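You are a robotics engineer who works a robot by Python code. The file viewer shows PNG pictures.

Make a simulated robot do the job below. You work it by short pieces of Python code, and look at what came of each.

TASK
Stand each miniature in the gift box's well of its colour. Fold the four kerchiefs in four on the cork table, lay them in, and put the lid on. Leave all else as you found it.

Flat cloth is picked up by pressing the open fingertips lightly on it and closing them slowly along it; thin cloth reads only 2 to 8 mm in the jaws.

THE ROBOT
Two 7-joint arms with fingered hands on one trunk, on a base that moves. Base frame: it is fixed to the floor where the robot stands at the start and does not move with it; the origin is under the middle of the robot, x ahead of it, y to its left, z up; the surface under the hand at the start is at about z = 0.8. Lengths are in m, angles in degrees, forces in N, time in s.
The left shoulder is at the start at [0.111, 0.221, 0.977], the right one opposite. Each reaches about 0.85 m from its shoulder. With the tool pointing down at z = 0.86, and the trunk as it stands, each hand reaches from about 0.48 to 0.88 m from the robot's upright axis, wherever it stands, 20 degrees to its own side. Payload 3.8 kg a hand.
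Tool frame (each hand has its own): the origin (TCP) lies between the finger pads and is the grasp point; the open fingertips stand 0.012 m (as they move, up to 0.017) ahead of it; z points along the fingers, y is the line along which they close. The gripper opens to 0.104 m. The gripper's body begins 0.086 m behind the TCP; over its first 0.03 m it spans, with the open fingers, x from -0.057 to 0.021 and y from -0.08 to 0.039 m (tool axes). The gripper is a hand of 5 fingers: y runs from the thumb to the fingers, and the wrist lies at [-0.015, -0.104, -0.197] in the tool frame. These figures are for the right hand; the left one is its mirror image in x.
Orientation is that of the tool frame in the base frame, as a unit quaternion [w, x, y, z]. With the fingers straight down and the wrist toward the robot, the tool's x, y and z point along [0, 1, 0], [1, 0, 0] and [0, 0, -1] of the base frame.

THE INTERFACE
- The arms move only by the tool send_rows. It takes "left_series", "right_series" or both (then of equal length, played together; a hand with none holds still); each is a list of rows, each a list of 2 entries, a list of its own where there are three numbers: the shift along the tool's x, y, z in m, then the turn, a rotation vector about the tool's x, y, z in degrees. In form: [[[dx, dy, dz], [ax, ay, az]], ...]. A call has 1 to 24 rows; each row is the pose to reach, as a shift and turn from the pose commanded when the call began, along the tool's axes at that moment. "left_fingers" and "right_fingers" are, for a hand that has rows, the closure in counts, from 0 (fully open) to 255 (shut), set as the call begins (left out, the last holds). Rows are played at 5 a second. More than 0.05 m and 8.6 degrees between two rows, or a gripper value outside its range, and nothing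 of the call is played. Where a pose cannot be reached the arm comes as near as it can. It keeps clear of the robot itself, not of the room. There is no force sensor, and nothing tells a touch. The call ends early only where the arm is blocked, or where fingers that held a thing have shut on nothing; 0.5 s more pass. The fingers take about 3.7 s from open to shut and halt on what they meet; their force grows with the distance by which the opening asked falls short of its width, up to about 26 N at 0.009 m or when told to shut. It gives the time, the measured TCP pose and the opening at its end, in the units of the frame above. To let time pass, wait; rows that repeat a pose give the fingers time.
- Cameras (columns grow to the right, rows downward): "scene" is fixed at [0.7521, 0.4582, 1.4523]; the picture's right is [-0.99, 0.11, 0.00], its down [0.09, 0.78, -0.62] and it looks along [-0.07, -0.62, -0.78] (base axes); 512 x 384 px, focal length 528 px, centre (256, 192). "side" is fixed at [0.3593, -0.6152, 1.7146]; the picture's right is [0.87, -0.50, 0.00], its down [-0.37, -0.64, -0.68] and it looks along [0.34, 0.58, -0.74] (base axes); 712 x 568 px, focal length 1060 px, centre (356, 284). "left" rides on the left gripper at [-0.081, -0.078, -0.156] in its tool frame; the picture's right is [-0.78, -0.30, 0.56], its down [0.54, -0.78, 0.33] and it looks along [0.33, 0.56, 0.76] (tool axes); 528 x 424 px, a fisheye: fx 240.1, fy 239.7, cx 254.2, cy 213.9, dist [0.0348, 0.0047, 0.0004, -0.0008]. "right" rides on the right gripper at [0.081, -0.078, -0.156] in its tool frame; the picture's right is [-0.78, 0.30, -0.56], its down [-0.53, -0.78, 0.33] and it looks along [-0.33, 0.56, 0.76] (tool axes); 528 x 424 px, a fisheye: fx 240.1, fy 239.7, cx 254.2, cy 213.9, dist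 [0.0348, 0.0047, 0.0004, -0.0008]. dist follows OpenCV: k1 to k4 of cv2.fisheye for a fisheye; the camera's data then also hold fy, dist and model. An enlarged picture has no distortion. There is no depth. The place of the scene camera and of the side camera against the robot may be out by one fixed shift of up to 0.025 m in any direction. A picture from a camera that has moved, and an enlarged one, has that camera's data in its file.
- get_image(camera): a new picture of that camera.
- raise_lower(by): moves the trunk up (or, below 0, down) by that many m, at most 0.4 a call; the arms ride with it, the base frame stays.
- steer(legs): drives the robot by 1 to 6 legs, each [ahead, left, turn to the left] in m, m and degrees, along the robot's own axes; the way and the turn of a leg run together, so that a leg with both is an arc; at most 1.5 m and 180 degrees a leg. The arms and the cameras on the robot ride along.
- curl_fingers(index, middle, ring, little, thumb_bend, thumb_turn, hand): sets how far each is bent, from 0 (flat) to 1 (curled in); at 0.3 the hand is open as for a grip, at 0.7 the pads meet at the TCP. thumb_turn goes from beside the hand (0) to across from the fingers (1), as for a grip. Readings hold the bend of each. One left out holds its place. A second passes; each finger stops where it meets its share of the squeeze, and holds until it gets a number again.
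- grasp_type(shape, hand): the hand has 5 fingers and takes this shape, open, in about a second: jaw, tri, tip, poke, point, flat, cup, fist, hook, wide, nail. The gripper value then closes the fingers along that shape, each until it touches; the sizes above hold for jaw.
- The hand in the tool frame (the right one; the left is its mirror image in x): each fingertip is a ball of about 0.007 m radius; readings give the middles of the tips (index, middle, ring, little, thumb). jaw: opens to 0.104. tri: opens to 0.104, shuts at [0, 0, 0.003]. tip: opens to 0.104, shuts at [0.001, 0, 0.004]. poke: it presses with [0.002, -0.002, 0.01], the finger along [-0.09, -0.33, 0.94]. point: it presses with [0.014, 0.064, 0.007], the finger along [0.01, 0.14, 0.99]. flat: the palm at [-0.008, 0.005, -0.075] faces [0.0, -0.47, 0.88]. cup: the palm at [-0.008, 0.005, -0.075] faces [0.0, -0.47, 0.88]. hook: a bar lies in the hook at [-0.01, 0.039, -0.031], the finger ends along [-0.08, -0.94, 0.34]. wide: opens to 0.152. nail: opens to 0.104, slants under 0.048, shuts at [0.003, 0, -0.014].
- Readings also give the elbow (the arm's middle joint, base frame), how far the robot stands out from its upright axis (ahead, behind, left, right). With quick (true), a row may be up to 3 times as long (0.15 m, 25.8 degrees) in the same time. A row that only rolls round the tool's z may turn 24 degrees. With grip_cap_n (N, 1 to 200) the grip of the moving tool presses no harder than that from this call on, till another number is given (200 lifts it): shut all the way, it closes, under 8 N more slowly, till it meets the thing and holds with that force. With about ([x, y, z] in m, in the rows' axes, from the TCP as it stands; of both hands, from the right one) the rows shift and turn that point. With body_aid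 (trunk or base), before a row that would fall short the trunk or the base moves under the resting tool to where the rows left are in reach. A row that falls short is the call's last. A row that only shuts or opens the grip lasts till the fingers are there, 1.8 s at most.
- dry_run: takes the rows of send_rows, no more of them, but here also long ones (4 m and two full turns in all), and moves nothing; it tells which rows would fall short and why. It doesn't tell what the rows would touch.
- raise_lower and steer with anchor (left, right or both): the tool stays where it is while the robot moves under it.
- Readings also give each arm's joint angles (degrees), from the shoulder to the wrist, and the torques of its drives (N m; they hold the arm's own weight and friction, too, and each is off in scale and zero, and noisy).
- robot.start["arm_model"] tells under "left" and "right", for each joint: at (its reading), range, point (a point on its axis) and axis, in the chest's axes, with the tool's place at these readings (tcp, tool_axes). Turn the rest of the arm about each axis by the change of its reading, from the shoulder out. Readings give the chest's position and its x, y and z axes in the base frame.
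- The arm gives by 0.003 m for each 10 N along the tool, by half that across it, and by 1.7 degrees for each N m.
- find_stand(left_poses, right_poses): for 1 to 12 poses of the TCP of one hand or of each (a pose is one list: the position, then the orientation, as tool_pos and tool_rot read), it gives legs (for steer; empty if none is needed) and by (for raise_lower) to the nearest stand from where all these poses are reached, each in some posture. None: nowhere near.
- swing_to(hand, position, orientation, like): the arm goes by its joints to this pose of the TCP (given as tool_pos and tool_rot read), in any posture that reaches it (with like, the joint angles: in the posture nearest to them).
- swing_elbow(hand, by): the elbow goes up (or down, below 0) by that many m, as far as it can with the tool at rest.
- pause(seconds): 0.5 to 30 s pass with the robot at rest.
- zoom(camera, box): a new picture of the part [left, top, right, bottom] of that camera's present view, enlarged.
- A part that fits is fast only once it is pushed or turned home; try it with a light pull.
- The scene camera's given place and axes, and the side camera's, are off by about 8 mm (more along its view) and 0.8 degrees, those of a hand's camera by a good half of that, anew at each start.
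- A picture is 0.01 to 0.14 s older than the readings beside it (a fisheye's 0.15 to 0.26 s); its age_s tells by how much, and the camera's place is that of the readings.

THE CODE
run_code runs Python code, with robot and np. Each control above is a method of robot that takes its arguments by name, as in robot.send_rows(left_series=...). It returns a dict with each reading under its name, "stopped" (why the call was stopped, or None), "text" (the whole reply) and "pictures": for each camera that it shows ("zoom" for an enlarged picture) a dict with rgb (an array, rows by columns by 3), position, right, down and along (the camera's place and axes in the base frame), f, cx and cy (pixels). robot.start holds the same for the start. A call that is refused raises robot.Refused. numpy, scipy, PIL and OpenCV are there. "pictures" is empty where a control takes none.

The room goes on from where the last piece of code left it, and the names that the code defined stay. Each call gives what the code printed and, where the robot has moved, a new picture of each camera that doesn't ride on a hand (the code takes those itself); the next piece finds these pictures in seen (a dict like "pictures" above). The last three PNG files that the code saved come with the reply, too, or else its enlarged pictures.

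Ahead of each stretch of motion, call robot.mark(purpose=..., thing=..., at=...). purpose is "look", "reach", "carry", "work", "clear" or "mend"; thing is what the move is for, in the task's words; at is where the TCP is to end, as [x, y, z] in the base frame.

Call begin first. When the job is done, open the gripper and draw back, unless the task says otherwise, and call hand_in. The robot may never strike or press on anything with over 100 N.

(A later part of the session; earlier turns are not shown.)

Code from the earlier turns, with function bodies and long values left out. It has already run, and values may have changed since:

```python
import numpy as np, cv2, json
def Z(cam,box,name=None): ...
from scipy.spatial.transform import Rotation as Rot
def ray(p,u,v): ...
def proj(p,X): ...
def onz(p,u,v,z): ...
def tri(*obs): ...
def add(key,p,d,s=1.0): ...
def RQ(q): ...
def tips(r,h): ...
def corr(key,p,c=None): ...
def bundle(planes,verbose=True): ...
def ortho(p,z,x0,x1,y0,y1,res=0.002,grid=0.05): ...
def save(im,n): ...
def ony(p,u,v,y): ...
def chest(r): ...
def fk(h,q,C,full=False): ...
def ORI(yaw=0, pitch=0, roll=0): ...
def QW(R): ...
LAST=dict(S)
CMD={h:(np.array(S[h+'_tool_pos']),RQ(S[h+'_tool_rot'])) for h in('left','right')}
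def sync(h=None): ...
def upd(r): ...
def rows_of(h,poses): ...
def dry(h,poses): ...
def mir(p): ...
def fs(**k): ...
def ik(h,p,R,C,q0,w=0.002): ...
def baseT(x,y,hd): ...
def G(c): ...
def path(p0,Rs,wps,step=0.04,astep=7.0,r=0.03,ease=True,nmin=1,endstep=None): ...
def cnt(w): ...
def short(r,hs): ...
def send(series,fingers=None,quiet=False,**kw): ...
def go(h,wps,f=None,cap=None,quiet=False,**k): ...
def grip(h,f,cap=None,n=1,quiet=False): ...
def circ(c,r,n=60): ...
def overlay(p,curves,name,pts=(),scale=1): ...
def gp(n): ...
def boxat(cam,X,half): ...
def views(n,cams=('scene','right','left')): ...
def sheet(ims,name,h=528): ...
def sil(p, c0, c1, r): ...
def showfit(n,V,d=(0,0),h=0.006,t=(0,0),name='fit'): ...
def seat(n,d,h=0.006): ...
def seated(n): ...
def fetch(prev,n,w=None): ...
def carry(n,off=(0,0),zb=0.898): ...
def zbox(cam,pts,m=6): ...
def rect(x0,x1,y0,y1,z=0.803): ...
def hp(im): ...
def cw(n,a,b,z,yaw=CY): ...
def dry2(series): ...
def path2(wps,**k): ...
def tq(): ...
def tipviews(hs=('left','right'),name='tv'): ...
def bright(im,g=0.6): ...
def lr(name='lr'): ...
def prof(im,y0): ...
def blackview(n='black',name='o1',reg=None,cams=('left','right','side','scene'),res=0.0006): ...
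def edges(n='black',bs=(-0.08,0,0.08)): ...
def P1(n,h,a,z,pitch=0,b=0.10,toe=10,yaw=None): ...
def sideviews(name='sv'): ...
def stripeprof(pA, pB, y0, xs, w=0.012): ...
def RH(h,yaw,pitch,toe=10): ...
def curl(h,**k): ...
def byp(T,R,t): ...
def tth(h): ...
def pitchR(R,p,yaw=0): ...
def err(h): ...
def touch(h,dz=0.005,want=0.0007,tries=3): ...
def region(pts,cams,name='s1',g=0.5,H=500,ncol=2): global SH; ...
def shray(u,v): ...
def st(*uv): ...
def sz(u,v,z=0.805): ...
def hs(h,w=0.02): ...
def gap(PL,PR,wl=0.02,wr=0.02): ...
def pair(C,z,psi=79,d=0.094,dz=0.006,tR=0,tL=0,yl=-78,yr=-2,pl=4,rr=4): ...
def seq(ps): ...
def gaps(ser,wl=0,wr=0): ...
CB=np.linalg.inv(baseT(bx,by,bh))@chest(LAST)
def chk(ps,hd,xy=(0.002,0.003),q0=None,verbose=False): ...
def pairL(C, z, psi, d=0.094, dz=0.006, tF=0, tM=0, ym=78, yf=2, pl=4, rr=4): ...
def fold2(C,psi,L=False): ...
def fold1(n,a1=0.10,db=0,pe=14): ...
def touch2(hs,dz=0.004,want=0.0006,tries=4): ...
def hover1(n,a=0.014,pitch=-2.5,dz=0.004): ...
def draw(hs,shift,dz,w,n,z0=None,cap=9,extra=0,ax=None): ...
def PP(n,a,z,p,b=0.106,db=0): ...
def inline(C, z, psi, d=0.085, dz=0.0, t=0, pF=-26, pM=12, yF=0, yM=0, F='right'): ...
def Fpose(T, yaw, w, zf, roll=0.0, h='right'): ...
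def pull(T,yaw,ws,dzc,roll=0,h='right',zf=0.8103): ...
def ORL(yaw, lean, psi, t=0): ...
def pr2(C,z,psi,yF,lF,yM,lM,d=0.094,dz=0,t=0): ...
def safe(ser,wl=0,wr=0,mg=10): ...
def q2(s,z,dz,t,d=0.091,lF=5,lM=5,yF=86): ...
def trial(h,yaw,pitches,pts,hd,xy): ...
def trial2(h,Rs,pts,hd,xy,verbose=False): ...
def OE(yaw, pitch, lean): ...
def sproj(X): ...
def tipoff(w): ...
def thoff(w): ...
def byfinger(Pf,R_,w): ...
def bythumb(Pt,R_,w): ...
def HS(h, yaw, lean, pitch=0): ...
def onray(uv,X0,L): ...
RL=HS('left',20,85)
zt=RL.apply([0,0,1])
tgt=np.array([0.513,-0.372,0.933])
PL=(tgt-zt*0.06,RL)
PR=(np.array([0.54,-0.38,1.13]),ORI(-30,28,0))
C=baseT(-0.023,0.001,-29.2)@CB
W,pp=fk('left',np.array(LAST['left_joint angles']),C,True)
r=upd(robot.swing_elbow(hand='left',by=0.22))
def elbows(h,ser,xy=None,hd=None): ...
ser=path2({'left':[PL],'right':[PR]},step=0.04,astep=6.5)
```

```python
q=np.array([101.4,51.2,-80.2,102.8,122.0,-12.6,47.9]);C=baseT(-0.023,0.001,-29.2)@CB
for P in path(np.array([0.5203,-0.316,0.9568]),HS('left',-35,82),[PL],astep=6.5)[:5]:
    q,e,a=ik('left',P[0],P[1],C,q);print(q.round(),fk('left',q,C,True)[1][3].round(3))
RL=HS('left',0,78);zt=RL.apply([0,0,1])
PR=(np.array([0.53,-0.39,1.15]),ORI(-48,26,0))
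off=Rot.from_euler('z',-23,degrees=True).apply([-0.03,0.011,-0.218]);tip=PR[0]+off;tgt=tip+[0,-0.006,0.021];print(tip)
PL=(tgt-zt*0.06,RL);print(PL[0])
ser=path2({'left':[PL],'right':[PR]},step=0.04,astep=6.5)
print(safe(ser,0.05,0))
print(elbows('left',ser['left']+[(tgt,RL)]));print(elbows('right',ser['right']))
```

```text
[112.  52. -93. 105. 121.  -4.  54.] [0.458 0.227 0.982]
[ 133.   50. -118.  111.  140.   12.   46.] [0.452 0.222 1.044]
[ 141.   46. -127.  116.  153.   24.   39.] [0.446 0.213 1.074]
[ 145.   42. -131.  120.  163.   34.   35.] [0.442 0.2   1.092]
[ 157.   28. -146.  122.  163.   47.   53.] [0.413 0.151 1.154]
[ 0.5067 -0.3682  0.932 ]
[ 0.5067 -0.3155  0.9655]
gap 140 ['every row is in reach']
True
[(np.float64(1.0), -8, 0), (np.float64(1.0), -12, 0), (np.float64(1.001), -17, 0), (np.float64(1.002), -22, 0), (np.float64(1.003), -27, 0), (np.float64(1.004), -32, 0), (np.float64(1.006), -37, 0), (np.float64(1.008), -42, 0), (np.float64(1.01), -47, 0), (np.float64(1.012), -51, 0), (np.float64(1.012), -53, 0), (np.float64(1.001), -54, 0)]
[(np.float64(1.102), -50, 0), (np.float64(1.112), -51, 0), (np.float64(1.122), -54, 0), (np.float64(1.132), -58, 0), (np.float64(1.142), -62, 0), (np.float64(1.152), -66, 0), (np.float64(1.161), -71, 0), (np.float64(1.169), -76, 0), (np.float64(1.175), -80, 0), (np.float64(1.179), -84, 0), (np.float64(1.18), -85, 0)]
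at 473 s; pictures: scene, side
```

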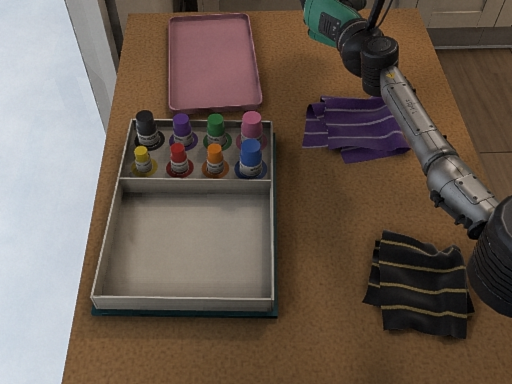

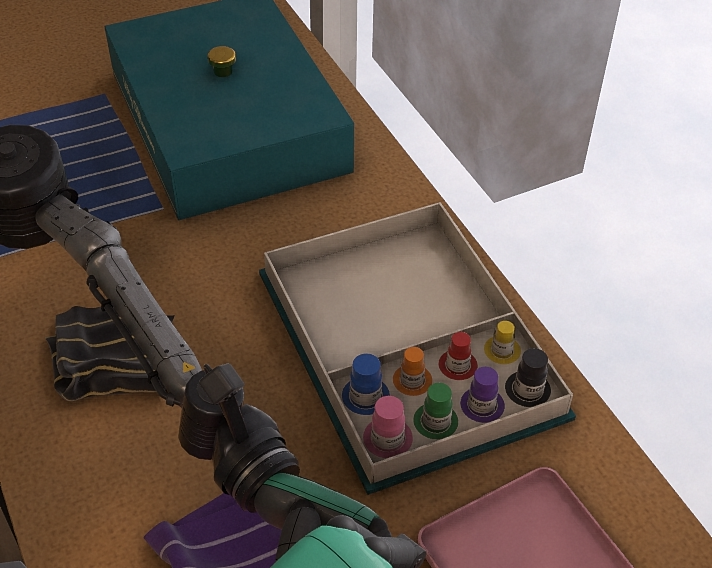

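```python
def gsend(ser,cuts,fingers=None,zmin=0.955,**kw):
    n=max(len(v) for v in ser.values());cuts=[0]+[c for c in cuts if c<n]+[n]
    for i,(a,b) in enumerate(zip(cuts[:-1],cuts[1:])):
        r=send({h:v[a:b] for h,v in ser.items()},fingers if i==0 else None,quiet=True,**kw)
        print(b,r['stopped'],{h:(LAST[h+'_elbow'][2],LAST[h+'_joint angles'][4:]) for h in ser})
        if r['stopped'] or min(LAST[h+'_elbow'][2] for h in ser)<zmin: print('HALT');return False
    return True
robot.mark(purpose='mend',thing='pink kerchief',at=[float(x) for x in PL[0]])
if gsend(ser,[3,6]):
    region(np.vstack([rect(0.47,0.56,-0.42,-0.31,0.92),rect(0.48,0.55,-0.41,-0.33,1.03)]),('left','right'),'s1',H=700)
    print(sproj(tgt),sproj(tip))
```

```text
3 None {'left': (0.9931, [13.7, -18.9, 163.4]), 'right': (1.1221, [85.0, -54.3, 35.4])}
6 None {'left': (0.9811, [14.7, -34.6, 161.9]), 'right': (1.15, [73.8, -67.6, 55.8])}
11 None {'left': (0.9531, [14.3, -57.1, 158.0]), 'right': (1.1701, [67.0, -88.2, 70.3])}
HALT
at 478 s; pictures: scene, side
```

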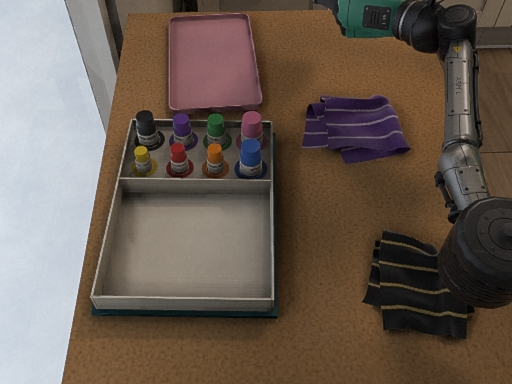

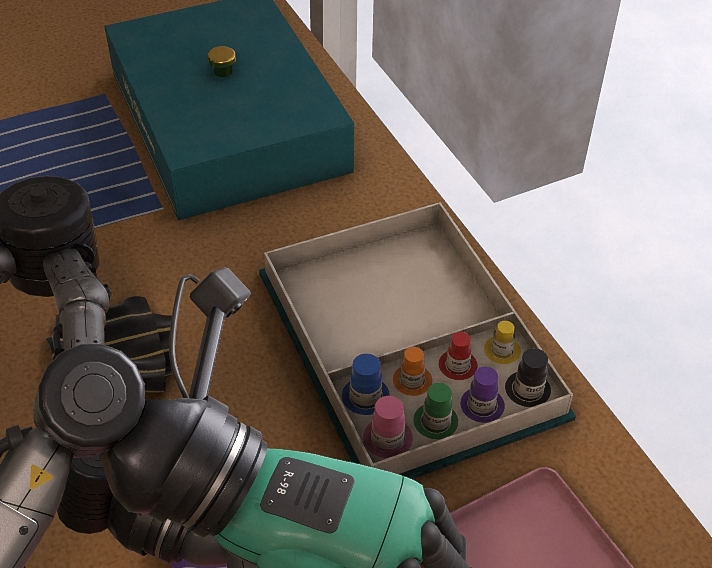

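```python
region(np.vstack([rect(0.47,0.56,-0.42,-0.31,0.92),rect(0.48,0.55,-0.41,-0.33,1.03)]),('left','right'),'s1',H=800)
print(sproj(tgt),sproj(tip))
```

```text
[('left', [353, 470]), ('right', [1314, 319])] [('left', [279, 509]), ('right', [1266, 355])]
at 478 s; pictures: s1.png
```

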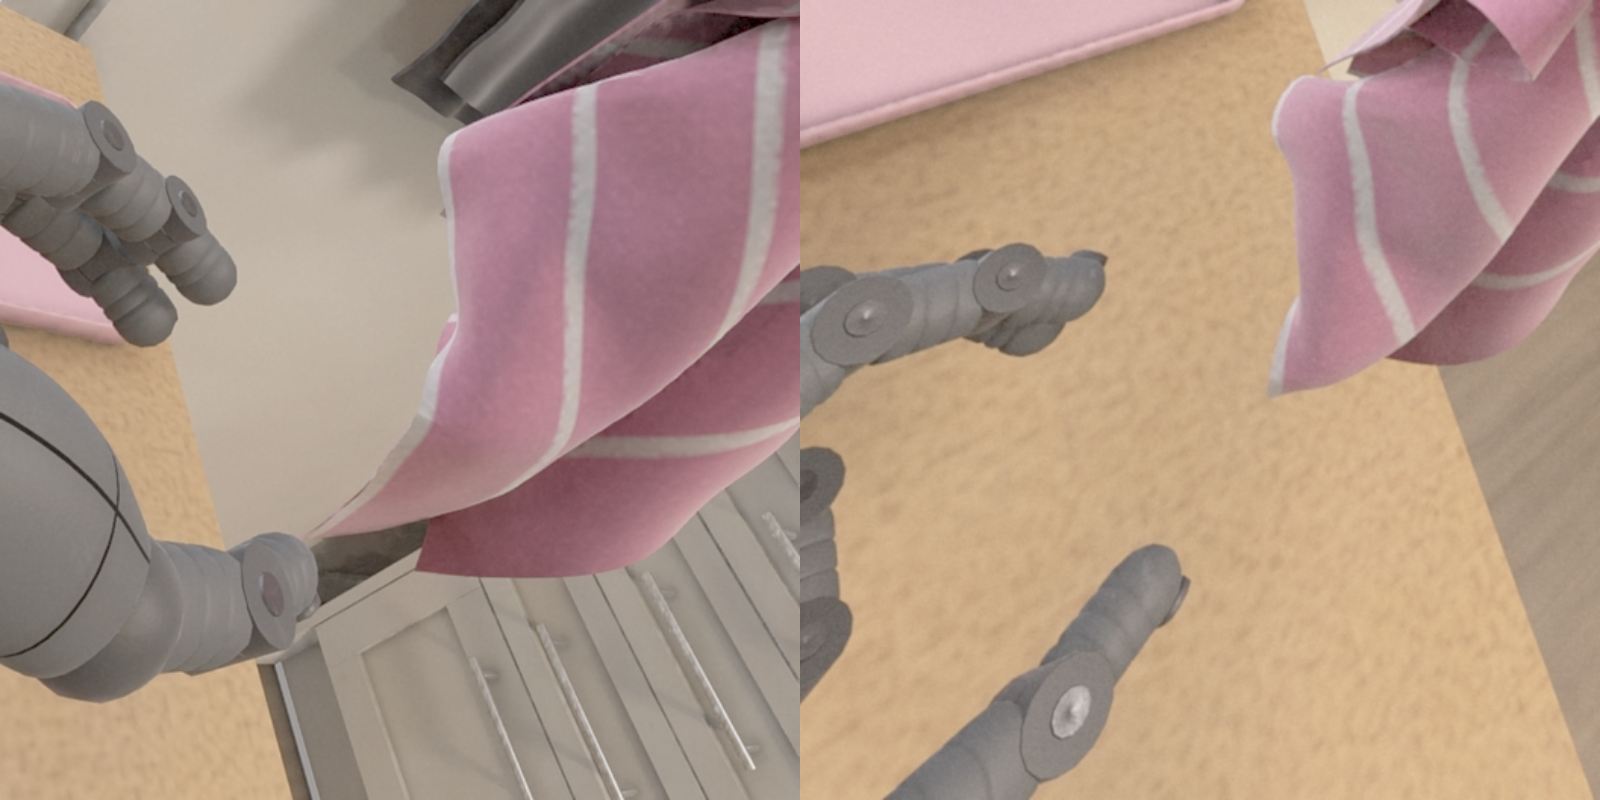

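```python
print('tip',st((307,541),(1271,398)))
print('tip alt',st((307,541),(1283,392)))
print('edge',st((432,415),(1290,330)),st((457,318),(1298,296)))
print('s7 fold',st((560,450),(1405,340)))
print('Co2',st((446,140),(1280,110)))
region(np.vstack([rect(0.485,0.525,-0.39,-0.345,0.925),rect(0.485,0.525,-0.39,-0.345,0.99)]),('left','right'),'s2',H=800)
```

```text
tip (array([ 0.4951, -0.3629,  0.94  ]), [np.float64(1.0), np.float64(1.0)])
tip alt (array([ 0.4954, -0.3665,  0.9378]), [np.float64(0.0), np.float64(0.0)])
edge (array([ 0.5033, -0.3548,  0.9868]), [np.float64(3.8), np.float64(3.8)]) (array([ 0.5113, -0.3493,  1.0054]), [np.float64(0.3), np.float64(0.3)])
s7 fold (array([ 0.4866, -0.3706,  1.0018]), [np.float64(2.1), np.float64(2.1)])
Co2 (array([ 0.5508, -0.3547,  1.0206]), [np.float64(1.0), np.float64(1.0)])
at 478 s; pictures: s2.png
```

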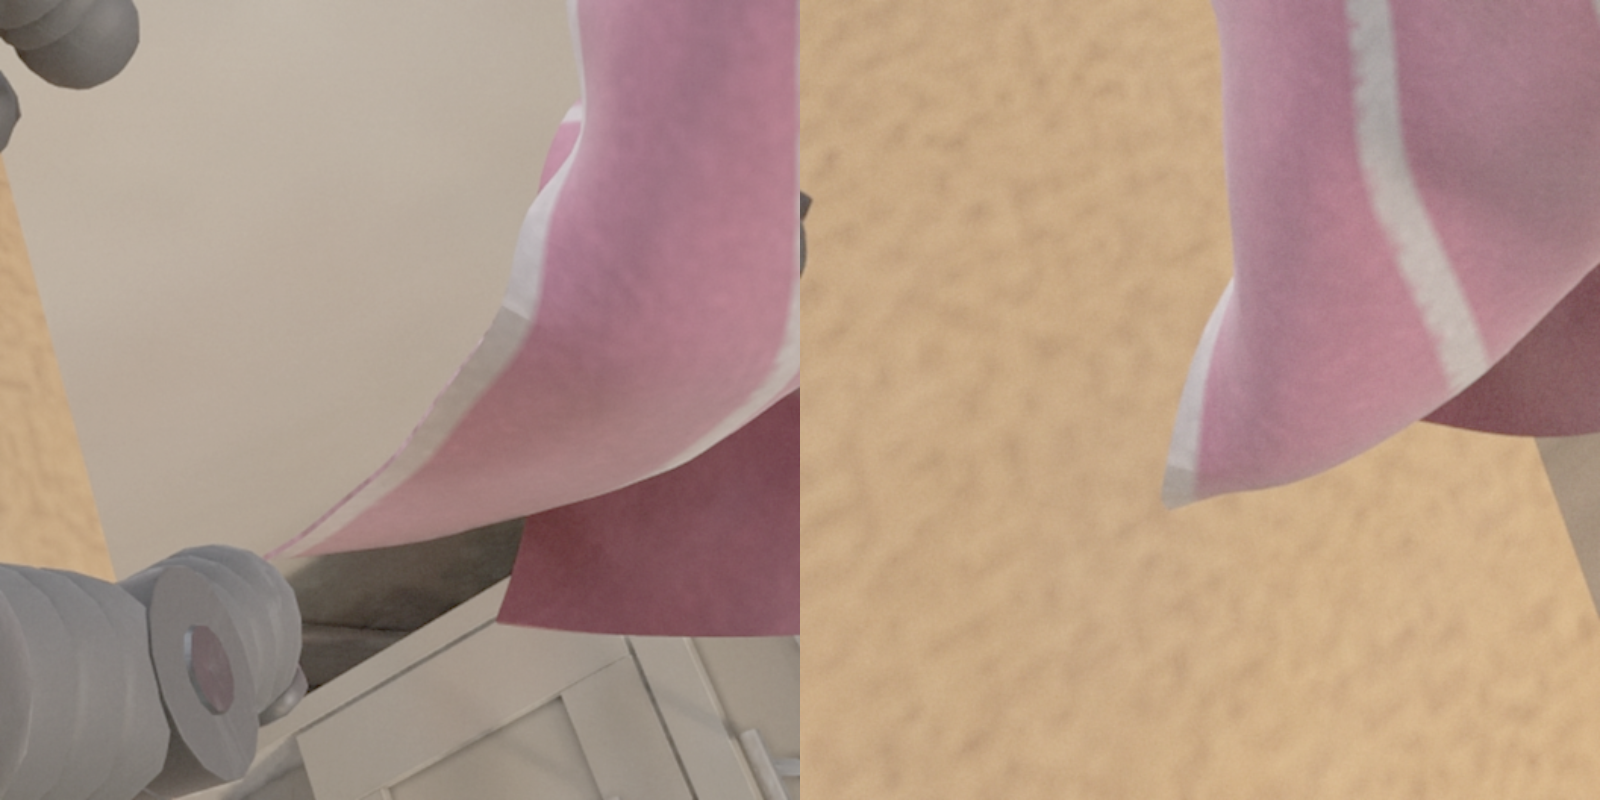

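```python
tgt=np.array([0.496,-0.375,0.959])
sl=path(*CMD['left'],[(np.array([0.497,-0.335,0.963]),RL),(tgt,RL)],step=0.02)
robot.mark(purpose='mend',thing='pink kerchief',at=[float(x) for x in tgt])
r=send({'left':sl},{'left':cnt(0.03)});print(LAST['left_elbow'])
region(np.vstack([rect(0.47,0.525,-0.40,-0.345,0.925),rect(0.47,0.525,-0.40,-0.345,0.99)]),('left','right'),'s2',H=700)
```

```text
t=479.4 stopped=None
 left: pos [0.4969, -0.3755, 0.959] err_mm [ 0.9 -0.5  0. ] rot_err [-0.1  0.4  0.3] open 0.0289 q [95.7, 32.9, -74.0, 115.6, 10.2, -60.9, 153.1] left joints allow a turn about the tool's z of: [70.0, -110.0]
[0.469, 0.133, 0.9199]
at 479 s; pictures: scene, side, s2.png
```

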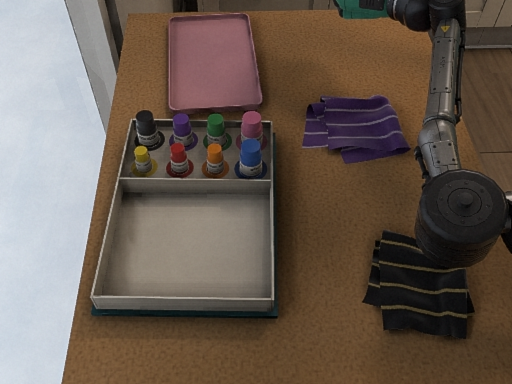

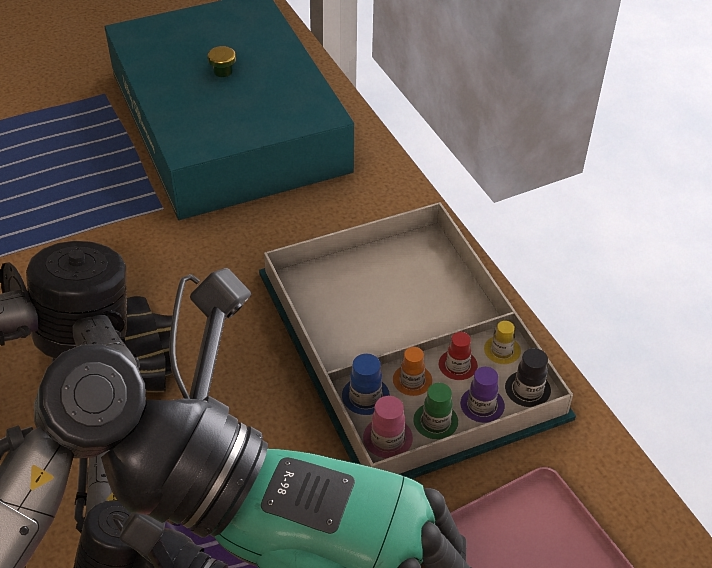

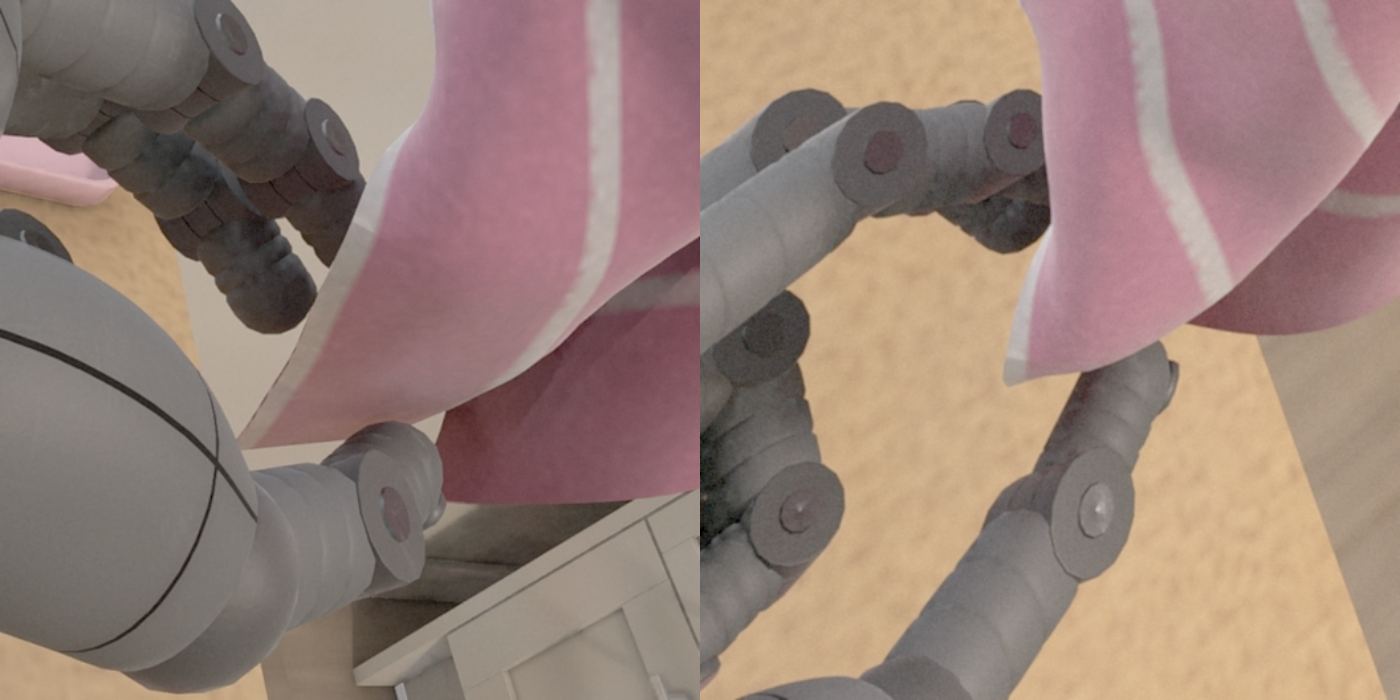

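```python
r=grip('left',255,cap=10,n=5)
print(LAST['left_elbow'])
r=upd(robot.swing_elbow(hand='left',by=0.14));sync('left')
print(r['stopped'],LAST['left_elbow'],LAST['left_joint angles'])
region(np.vstack([rect(0.47,0.525,-0.40,-0.345,0.925),rect(0.47,0.525,-0.40,-0.345,0.99)]),('left','right'),'s2',H=600)
```

```text
t=482.6 stopped=None
 left: pos [0.4968, -0.3752, 0.9591] err_mm [ 0.8 -0.2  0.1] rot_err [-0.2  0.3  0.3] open 0.0 q [95.7, 32.9, -74.0, 115.7, 10.2, -60.9, 153.1] left joints allow a turn about the tool's z of: [70.0, -110.0]
[0.469, 0.133, 0.9199]
None [0.474, 0.1389, 1.0068] [117.3, 34.6, -95.8, 115.5, 12.8, -57.2, 171.7]
at 485 s; pictures: scene, side, s2.png
```

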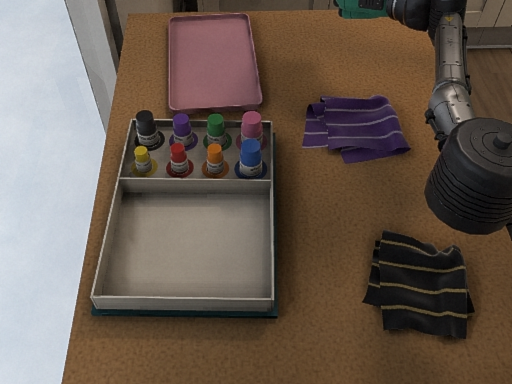

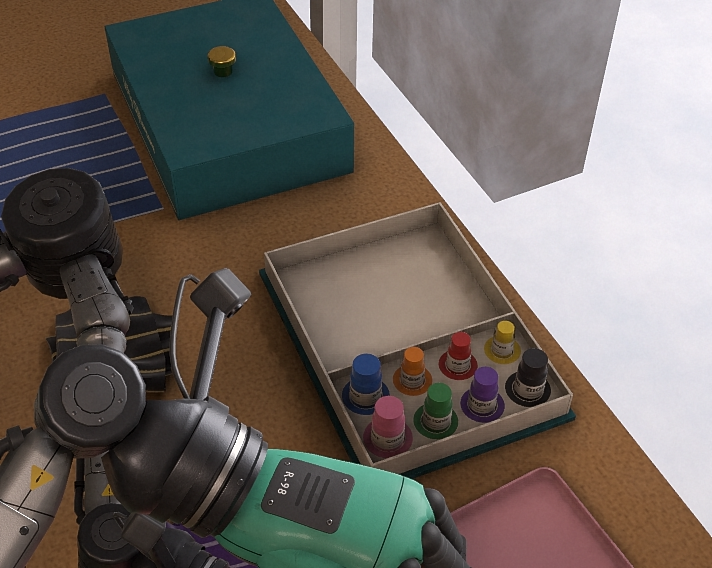

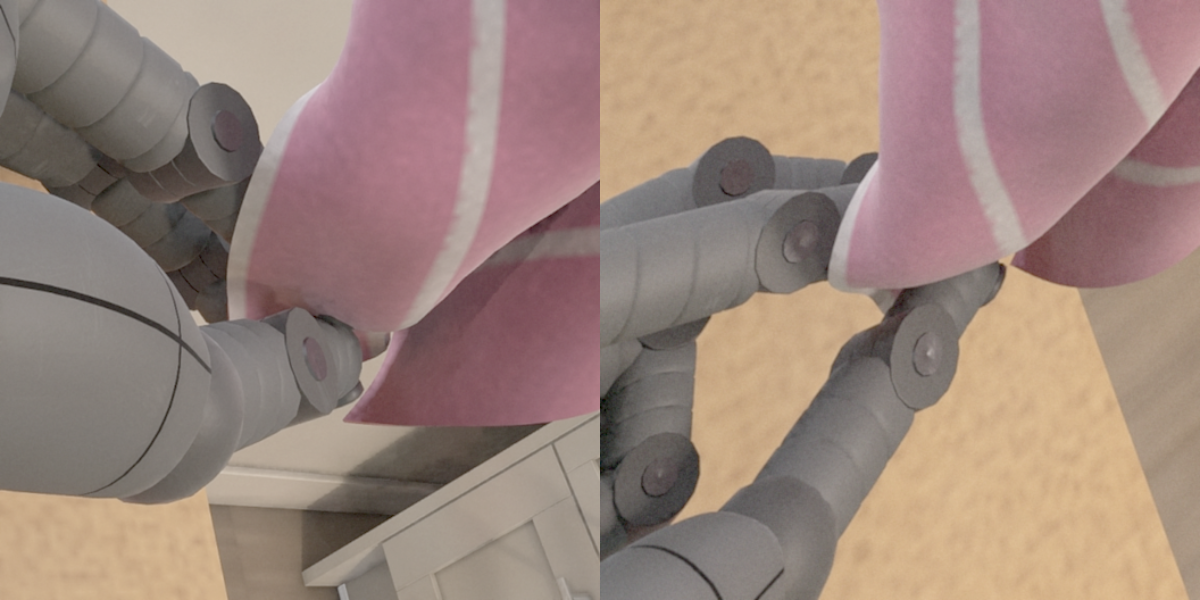

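```python
wl=[(np.array([0.50,-0.285,1.0]),HS('left',-8,58,6)),(np.array([0.53,-0.25,1.13]),HS('left',-18,25,24))]
wr=[(np.array([0.525,-0.41,1.12]),HS('right',-28,8,22)),(np.array([0.51,-0.41,1.04]),HS('right',-5,25,12))]
ser=path2({'left':wl,'right':wr},step=0.03,astep=6.5)
print(len(ser['left']),[round(np.linalg.norm(a[0]-b[0]),3) for a,b in zip(ser['left'],ser['right'])])
ok=safe(ser,0,0);print(elbows('left',ser['left']));print(elbows('right',ser['right']))
if ok:
    robot.mark(purpose='mend',thing='pink kerchief',at=[float(x) for x in wl[-1][0]])
    gsend(ser,[4],zmin=0.95)
    region(np.vstack([rect(0.45,0.58,-0.44,-0.22,0.88),rect(0.48,0.56,-0.42,-0.24,1.14)]),('left','right'),'s1',H=700)
```

```text
11 [np.float64(0.186), np.float64(0.175), np.float64(0.171), np.float64(0.167), np.float64(0.158), np.float64(0.148), np.float64(0.144), np.float64(0.148), np.float64(0.162), np.float64(0.177), np.float64(0.185)]
gap 82 ['every row is in reach']
[(np.float64(1.018), -55, 0), (np.float64(1.037), -52, 0), (np.float64(1.053), -50, 0), (np.float64(1.067), -49, 0), (np.float64(1.08), -52, 0), (np.float64(1.094), -54, 0), (np.float64(1.108), -57, 0), (np.float64(1.121), -60, 0), (np.float64(1.133), -63, 0), (np.float64(1.142), -65, 0), (np.float64(1.146), -66, 0)]
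[(np.float64(1.165), -85, 0), (np.float64(1.155), -80, 0), (np.float64(1.144), -76, 0), (np.float64(1.13), -71, 0), (np.float64(1.117), -67, 0), (np.float64(1.104), -64, 0), (np.float64(1.09), -62, 0), (np.float64(1.076), -60, 0), (np.float64(1.062), -60, 0), (np.float64(1.052), -60, 0), (np.float64(1.048), -60, 0)]
4 None {'left': (1.044, [47.4, -53.9, 131.6]), 'right': (1.1291, [73.0, -71.5, 58.9])}
11 None {'left': (1.132, [71.3, -71.4, 85.2]), 'right': (1.0491, [108.1, -60.6, 19.5])}
at 493 s; pictures: scene, side, s1.png
```

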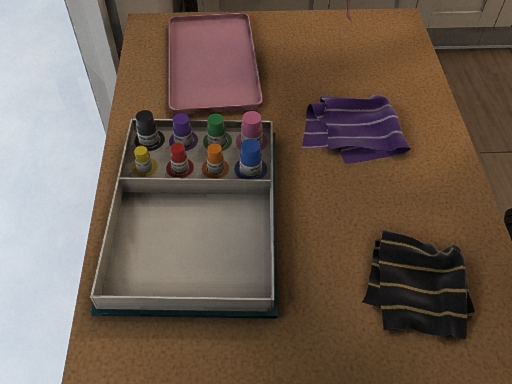

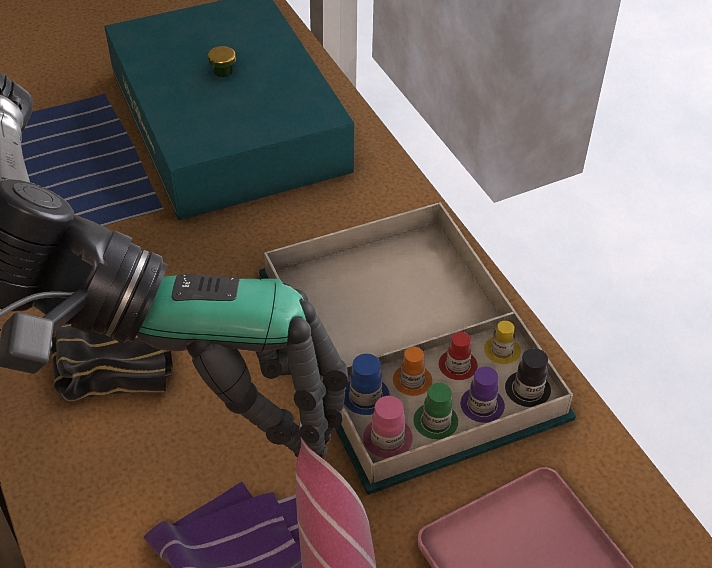

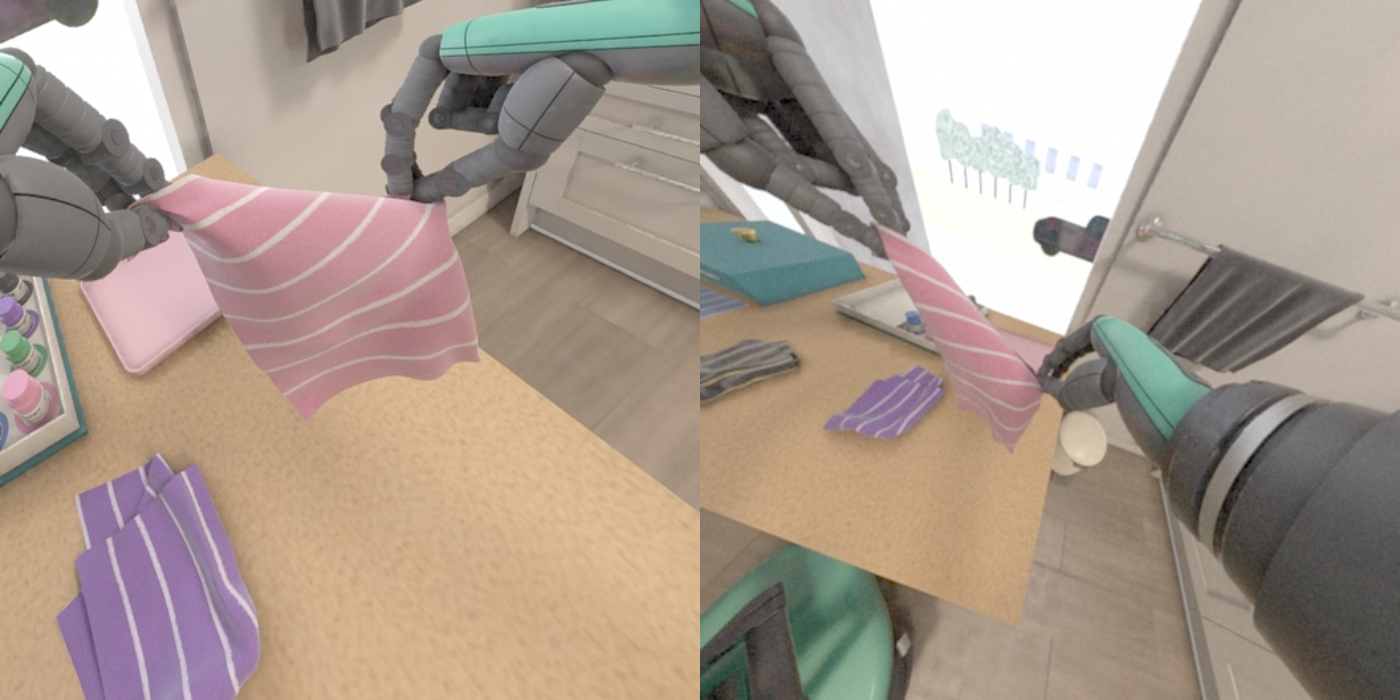

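```python
PLh=(np.array([0.53,-0.26,1.18]),HS('left',-18,22,30))
robot.mark(purpose='mend',thing='pink kerchief',at=[0.50,-0.43,0.95])
r=send({'right':[CMD['right']]*3},{'right':cnt(0.05)},quiet=True)
ser=path2({'left':[PLh],'right':[(np.array([0.50,-0.44,0.965]),HS('right',0,58,5))]},step=0.03,astep=6.5)
if safe(ser,0,0.05):
    print(elbows('right',ser['right']))
    r=send(ser);print(LAST['left_elbow'],LAST['right_elbow'])
    region(np.vstack([rect(0.46,0.60,-0.36,-0.20,0.83),rect(0.48,0.58,-0.33,-0.22,1.15)]),('left','right','scene','side'),'s1',H=700)
```

```text
gap 154 ['every row is in reach']
[(np.float64(1.041), -60, 0), (np.float64(1.027), -61, 0), (np.float64(1.013), -62, 0), (np.float64(0.999), -63, 0), (np.float64(0.986), -65, 0), (np.float64(0.976), -67, 0), (np.float64(0.972), -69, 0)]
t=496.6 stopped=None
 left: pos [0.5293, -0.2608, 1.1797] err_mm [-0.7 -0.8 -0.3] rot_err [-0.1  0.1 -0.3] open 0.0 q [150.5, 36.4, -84.6, 99.3, 67.4, -75.3, 80.8]
 right: pos [0.4995, -0.4405, 0.9642] err_mm [-0.5 -0.5 -0.8] rot_err [-0.  -0.2  0.2] open 0.0503 q [106.1, 42.7, -69.0, 60.9, 137.9, -68.9, 0.7] left joints allow a turn about the tool's z of: [150.0, -110.0] right joints allow a turn about the tool's z of: [90.0, -40.0]
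[0.422, 0.177, 1.1461] [0.083, -0.5149, 0.9739]
at 498 s; pictures: scene, side, s1.png
```

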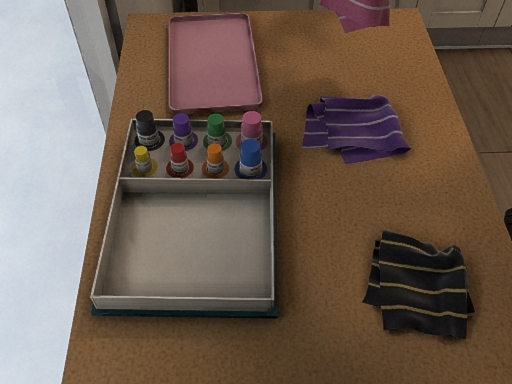

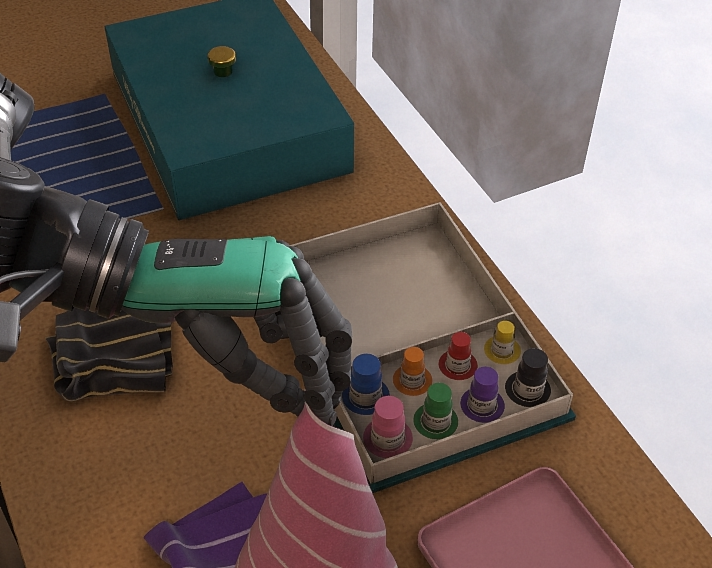

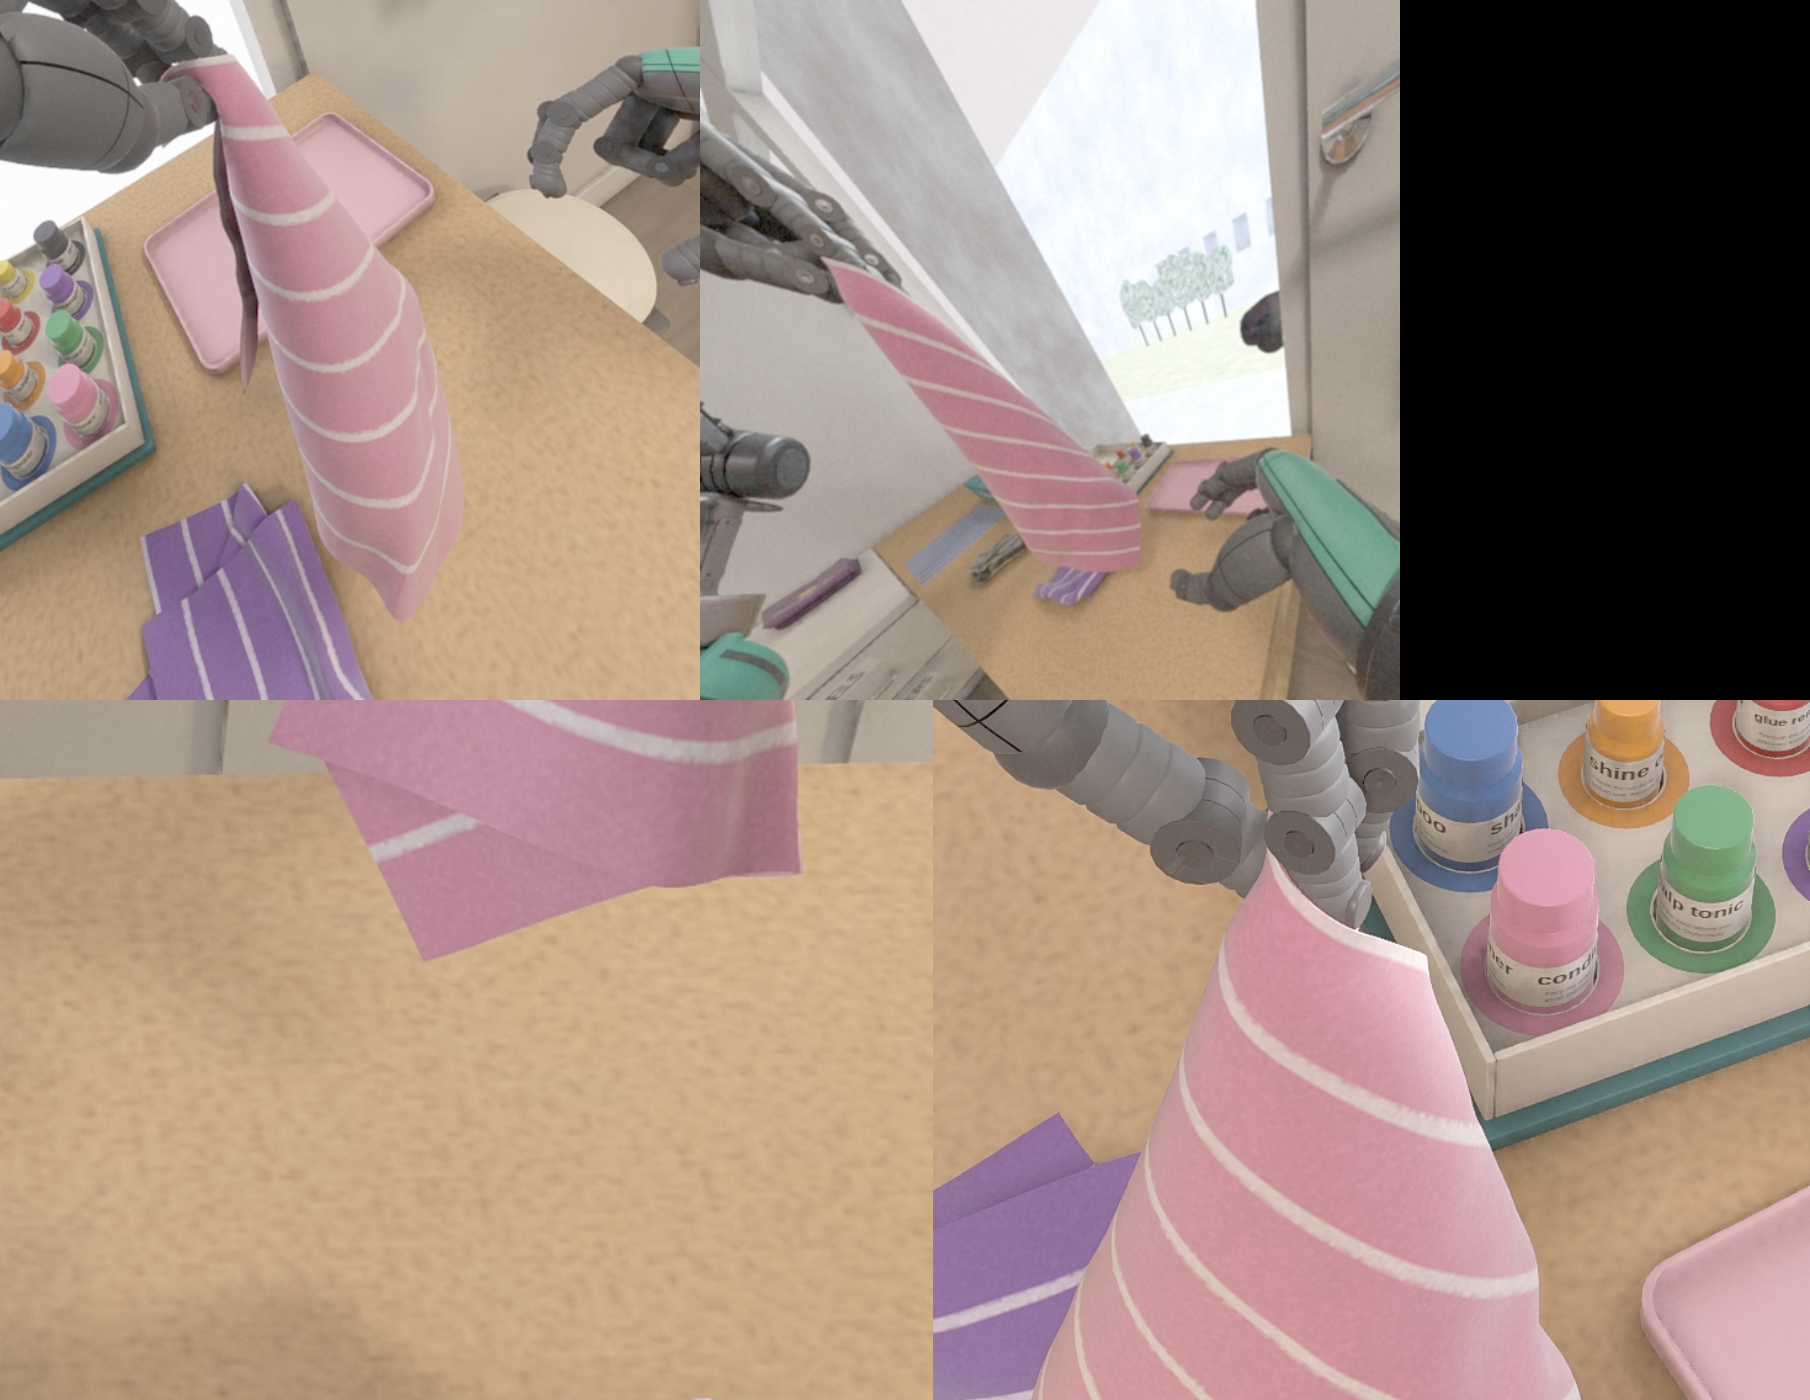

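```python
PLh=(np.array([0.51,-0.28,1.19]),HS('left',-95,22,30))
sl=path(*CMD['left'],[PLh],astep=7.5)
print(elbows('left',sl))
if safe({'left':sl},0,0.05):
    robot.mark(purpose='mend',thing='pink kerchief',at=[float(x) for x in PLh[0]])
    r=send({'left':sl});print(LAST['left_elbow'])
    region(np.vstack([rect(0.44,0.58,-0.38,-0.22,0.85),rect(0.46,0.56,-0.35,-0.24,1.17)]),('left','right','scene'),'s1',H=700)
```

```text
[(np.float64(1.138), -71, 0), (np.float64(1.127), -66, 0), (np.float64(1.116), -61, 0), (np.float64(1.106), -57, 0), (np.float64(1.096), -56, 0), (np.float64(1.086), -56, 0), (np.float64(1.078), -58, 0), (np.float64(1.073), -62, 0), (np.float64(1.071), -67, 0), (np.float64(1.073), -73, 0), (np.float64(1.078), -78, 0), (np.float64(1.081), -81, 0)]
gap 240 ['every row is in reach']
t=503.8 stopped=None
 left: pos [0.5091, -0.28, 1.1892] err_mm [-0.9  0.  -0.8] rot_err [-0.2  0.1  0.1] open 0.0 q [128.4, 22.4, -56.8, 51.0, 129.1, -79.7, -19.1] left joints allow a turn about the tool's z of: [20.0, -110.0]
[0.4538, 0.0889, 1.0799]
at 505 s; pictures: scene, side, s1.png
```

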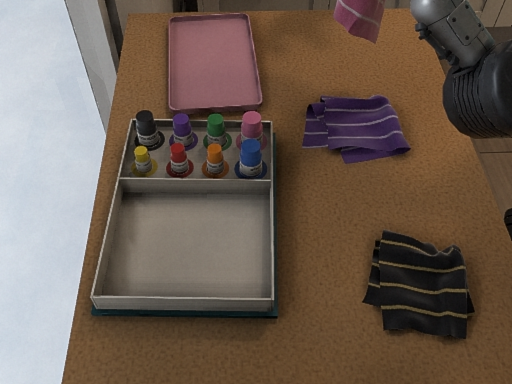

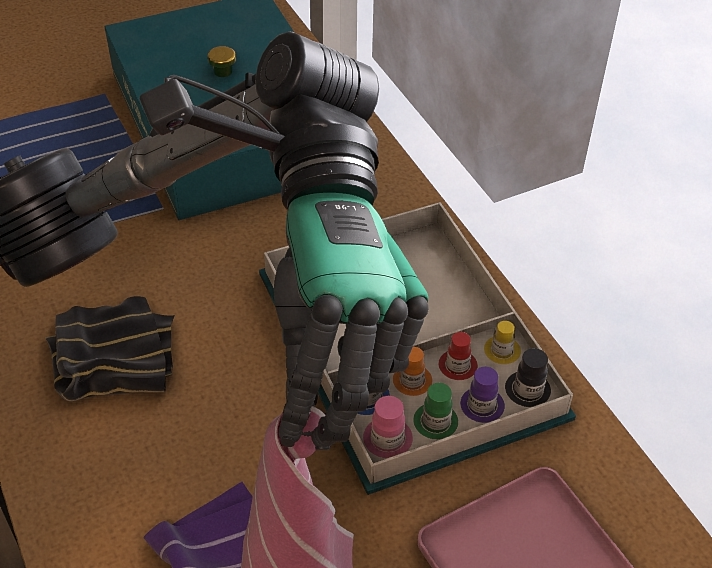

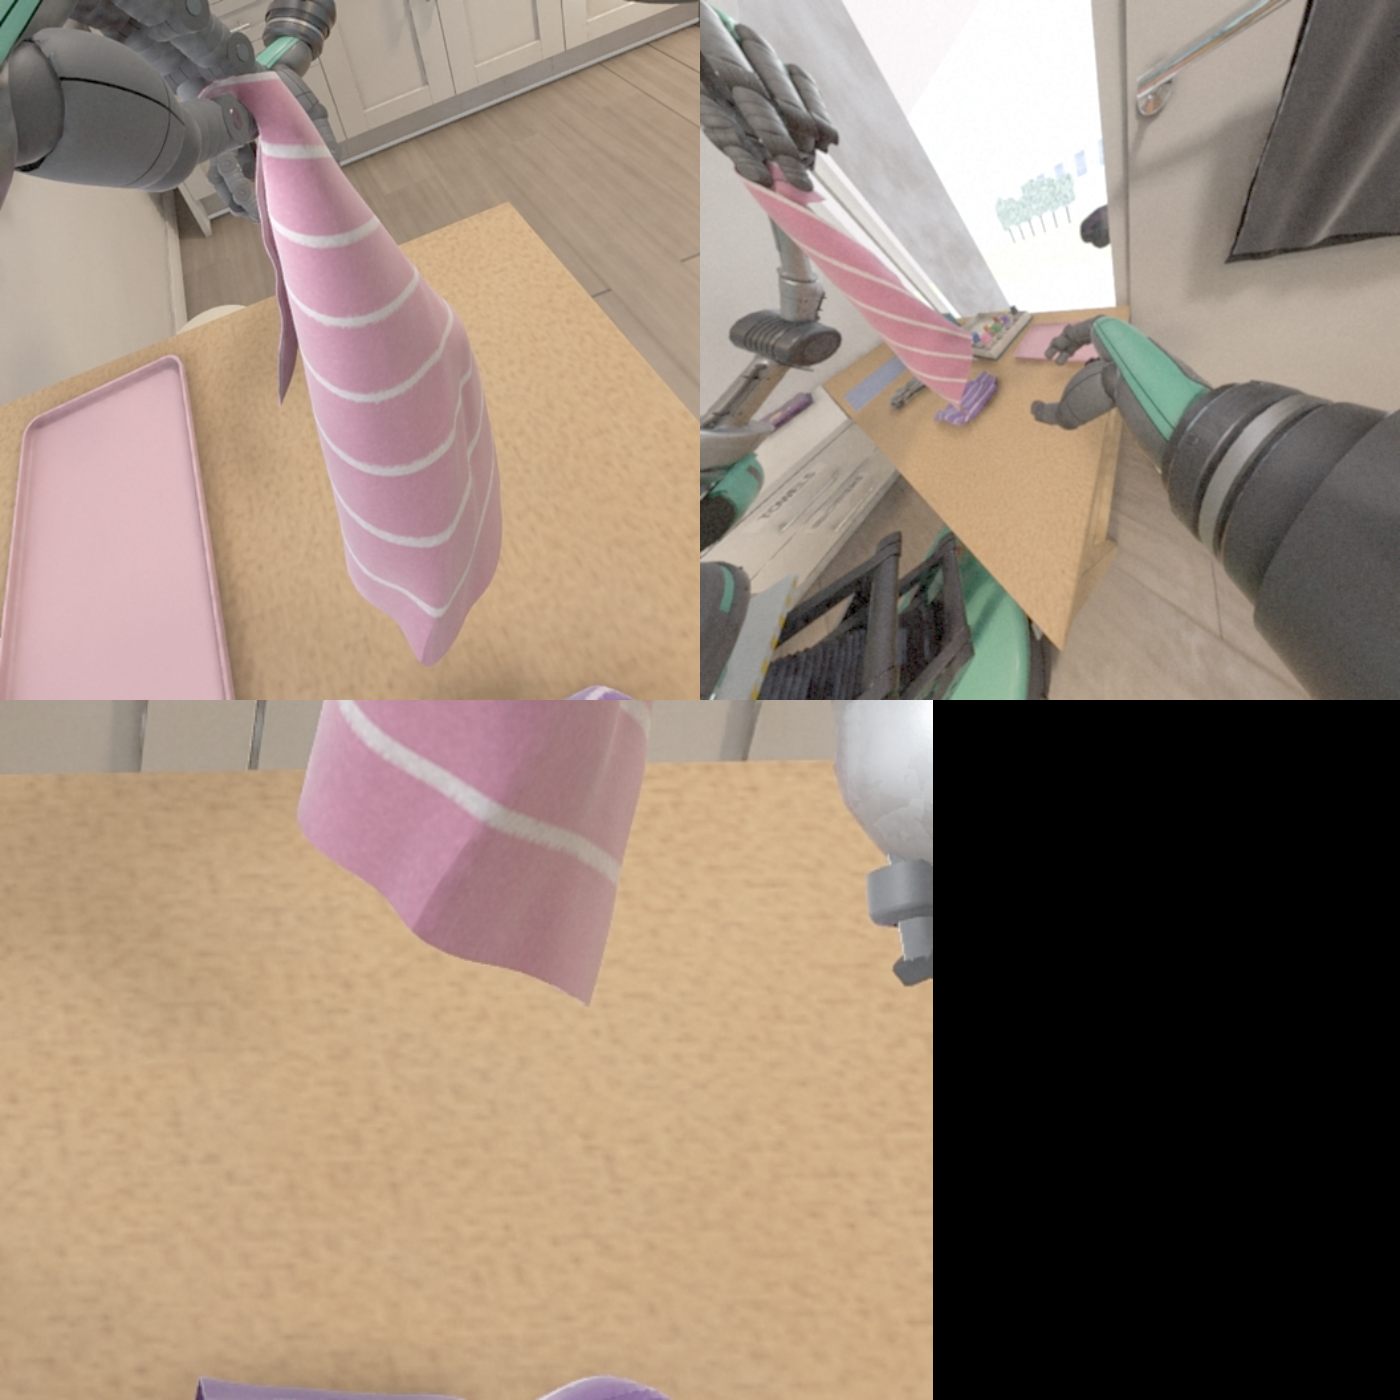

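```python
region(np.vstack([rect(0.47,0.56,-0.34,-0.25,0.87),rect(0.47,0.56,-0.34,-0.25,1.10)]),('right','side'),'s1',H=900)
```

```text
at 508 s; pictures: none, as the robot has not moved
```

```python
region(np.vstack([rect(0.47,0.56,-0.34,-0.25,0.87),rect(0.47,0.56,-0.34,-0.25,1.10)]),('right','side'),'s3',H=900)
```

```text
at 508 s; pictures: none, as the robot has not moved
```

```python
region(np.vstack([rect(0.47,0.56,-0.34,-0.25,0.87),rect(0.47,0.56,-0.34,-0.25,1.10)]),('right','left'),'s1',H=850)
```

```text
at 508 s; pictures: s1.png
```

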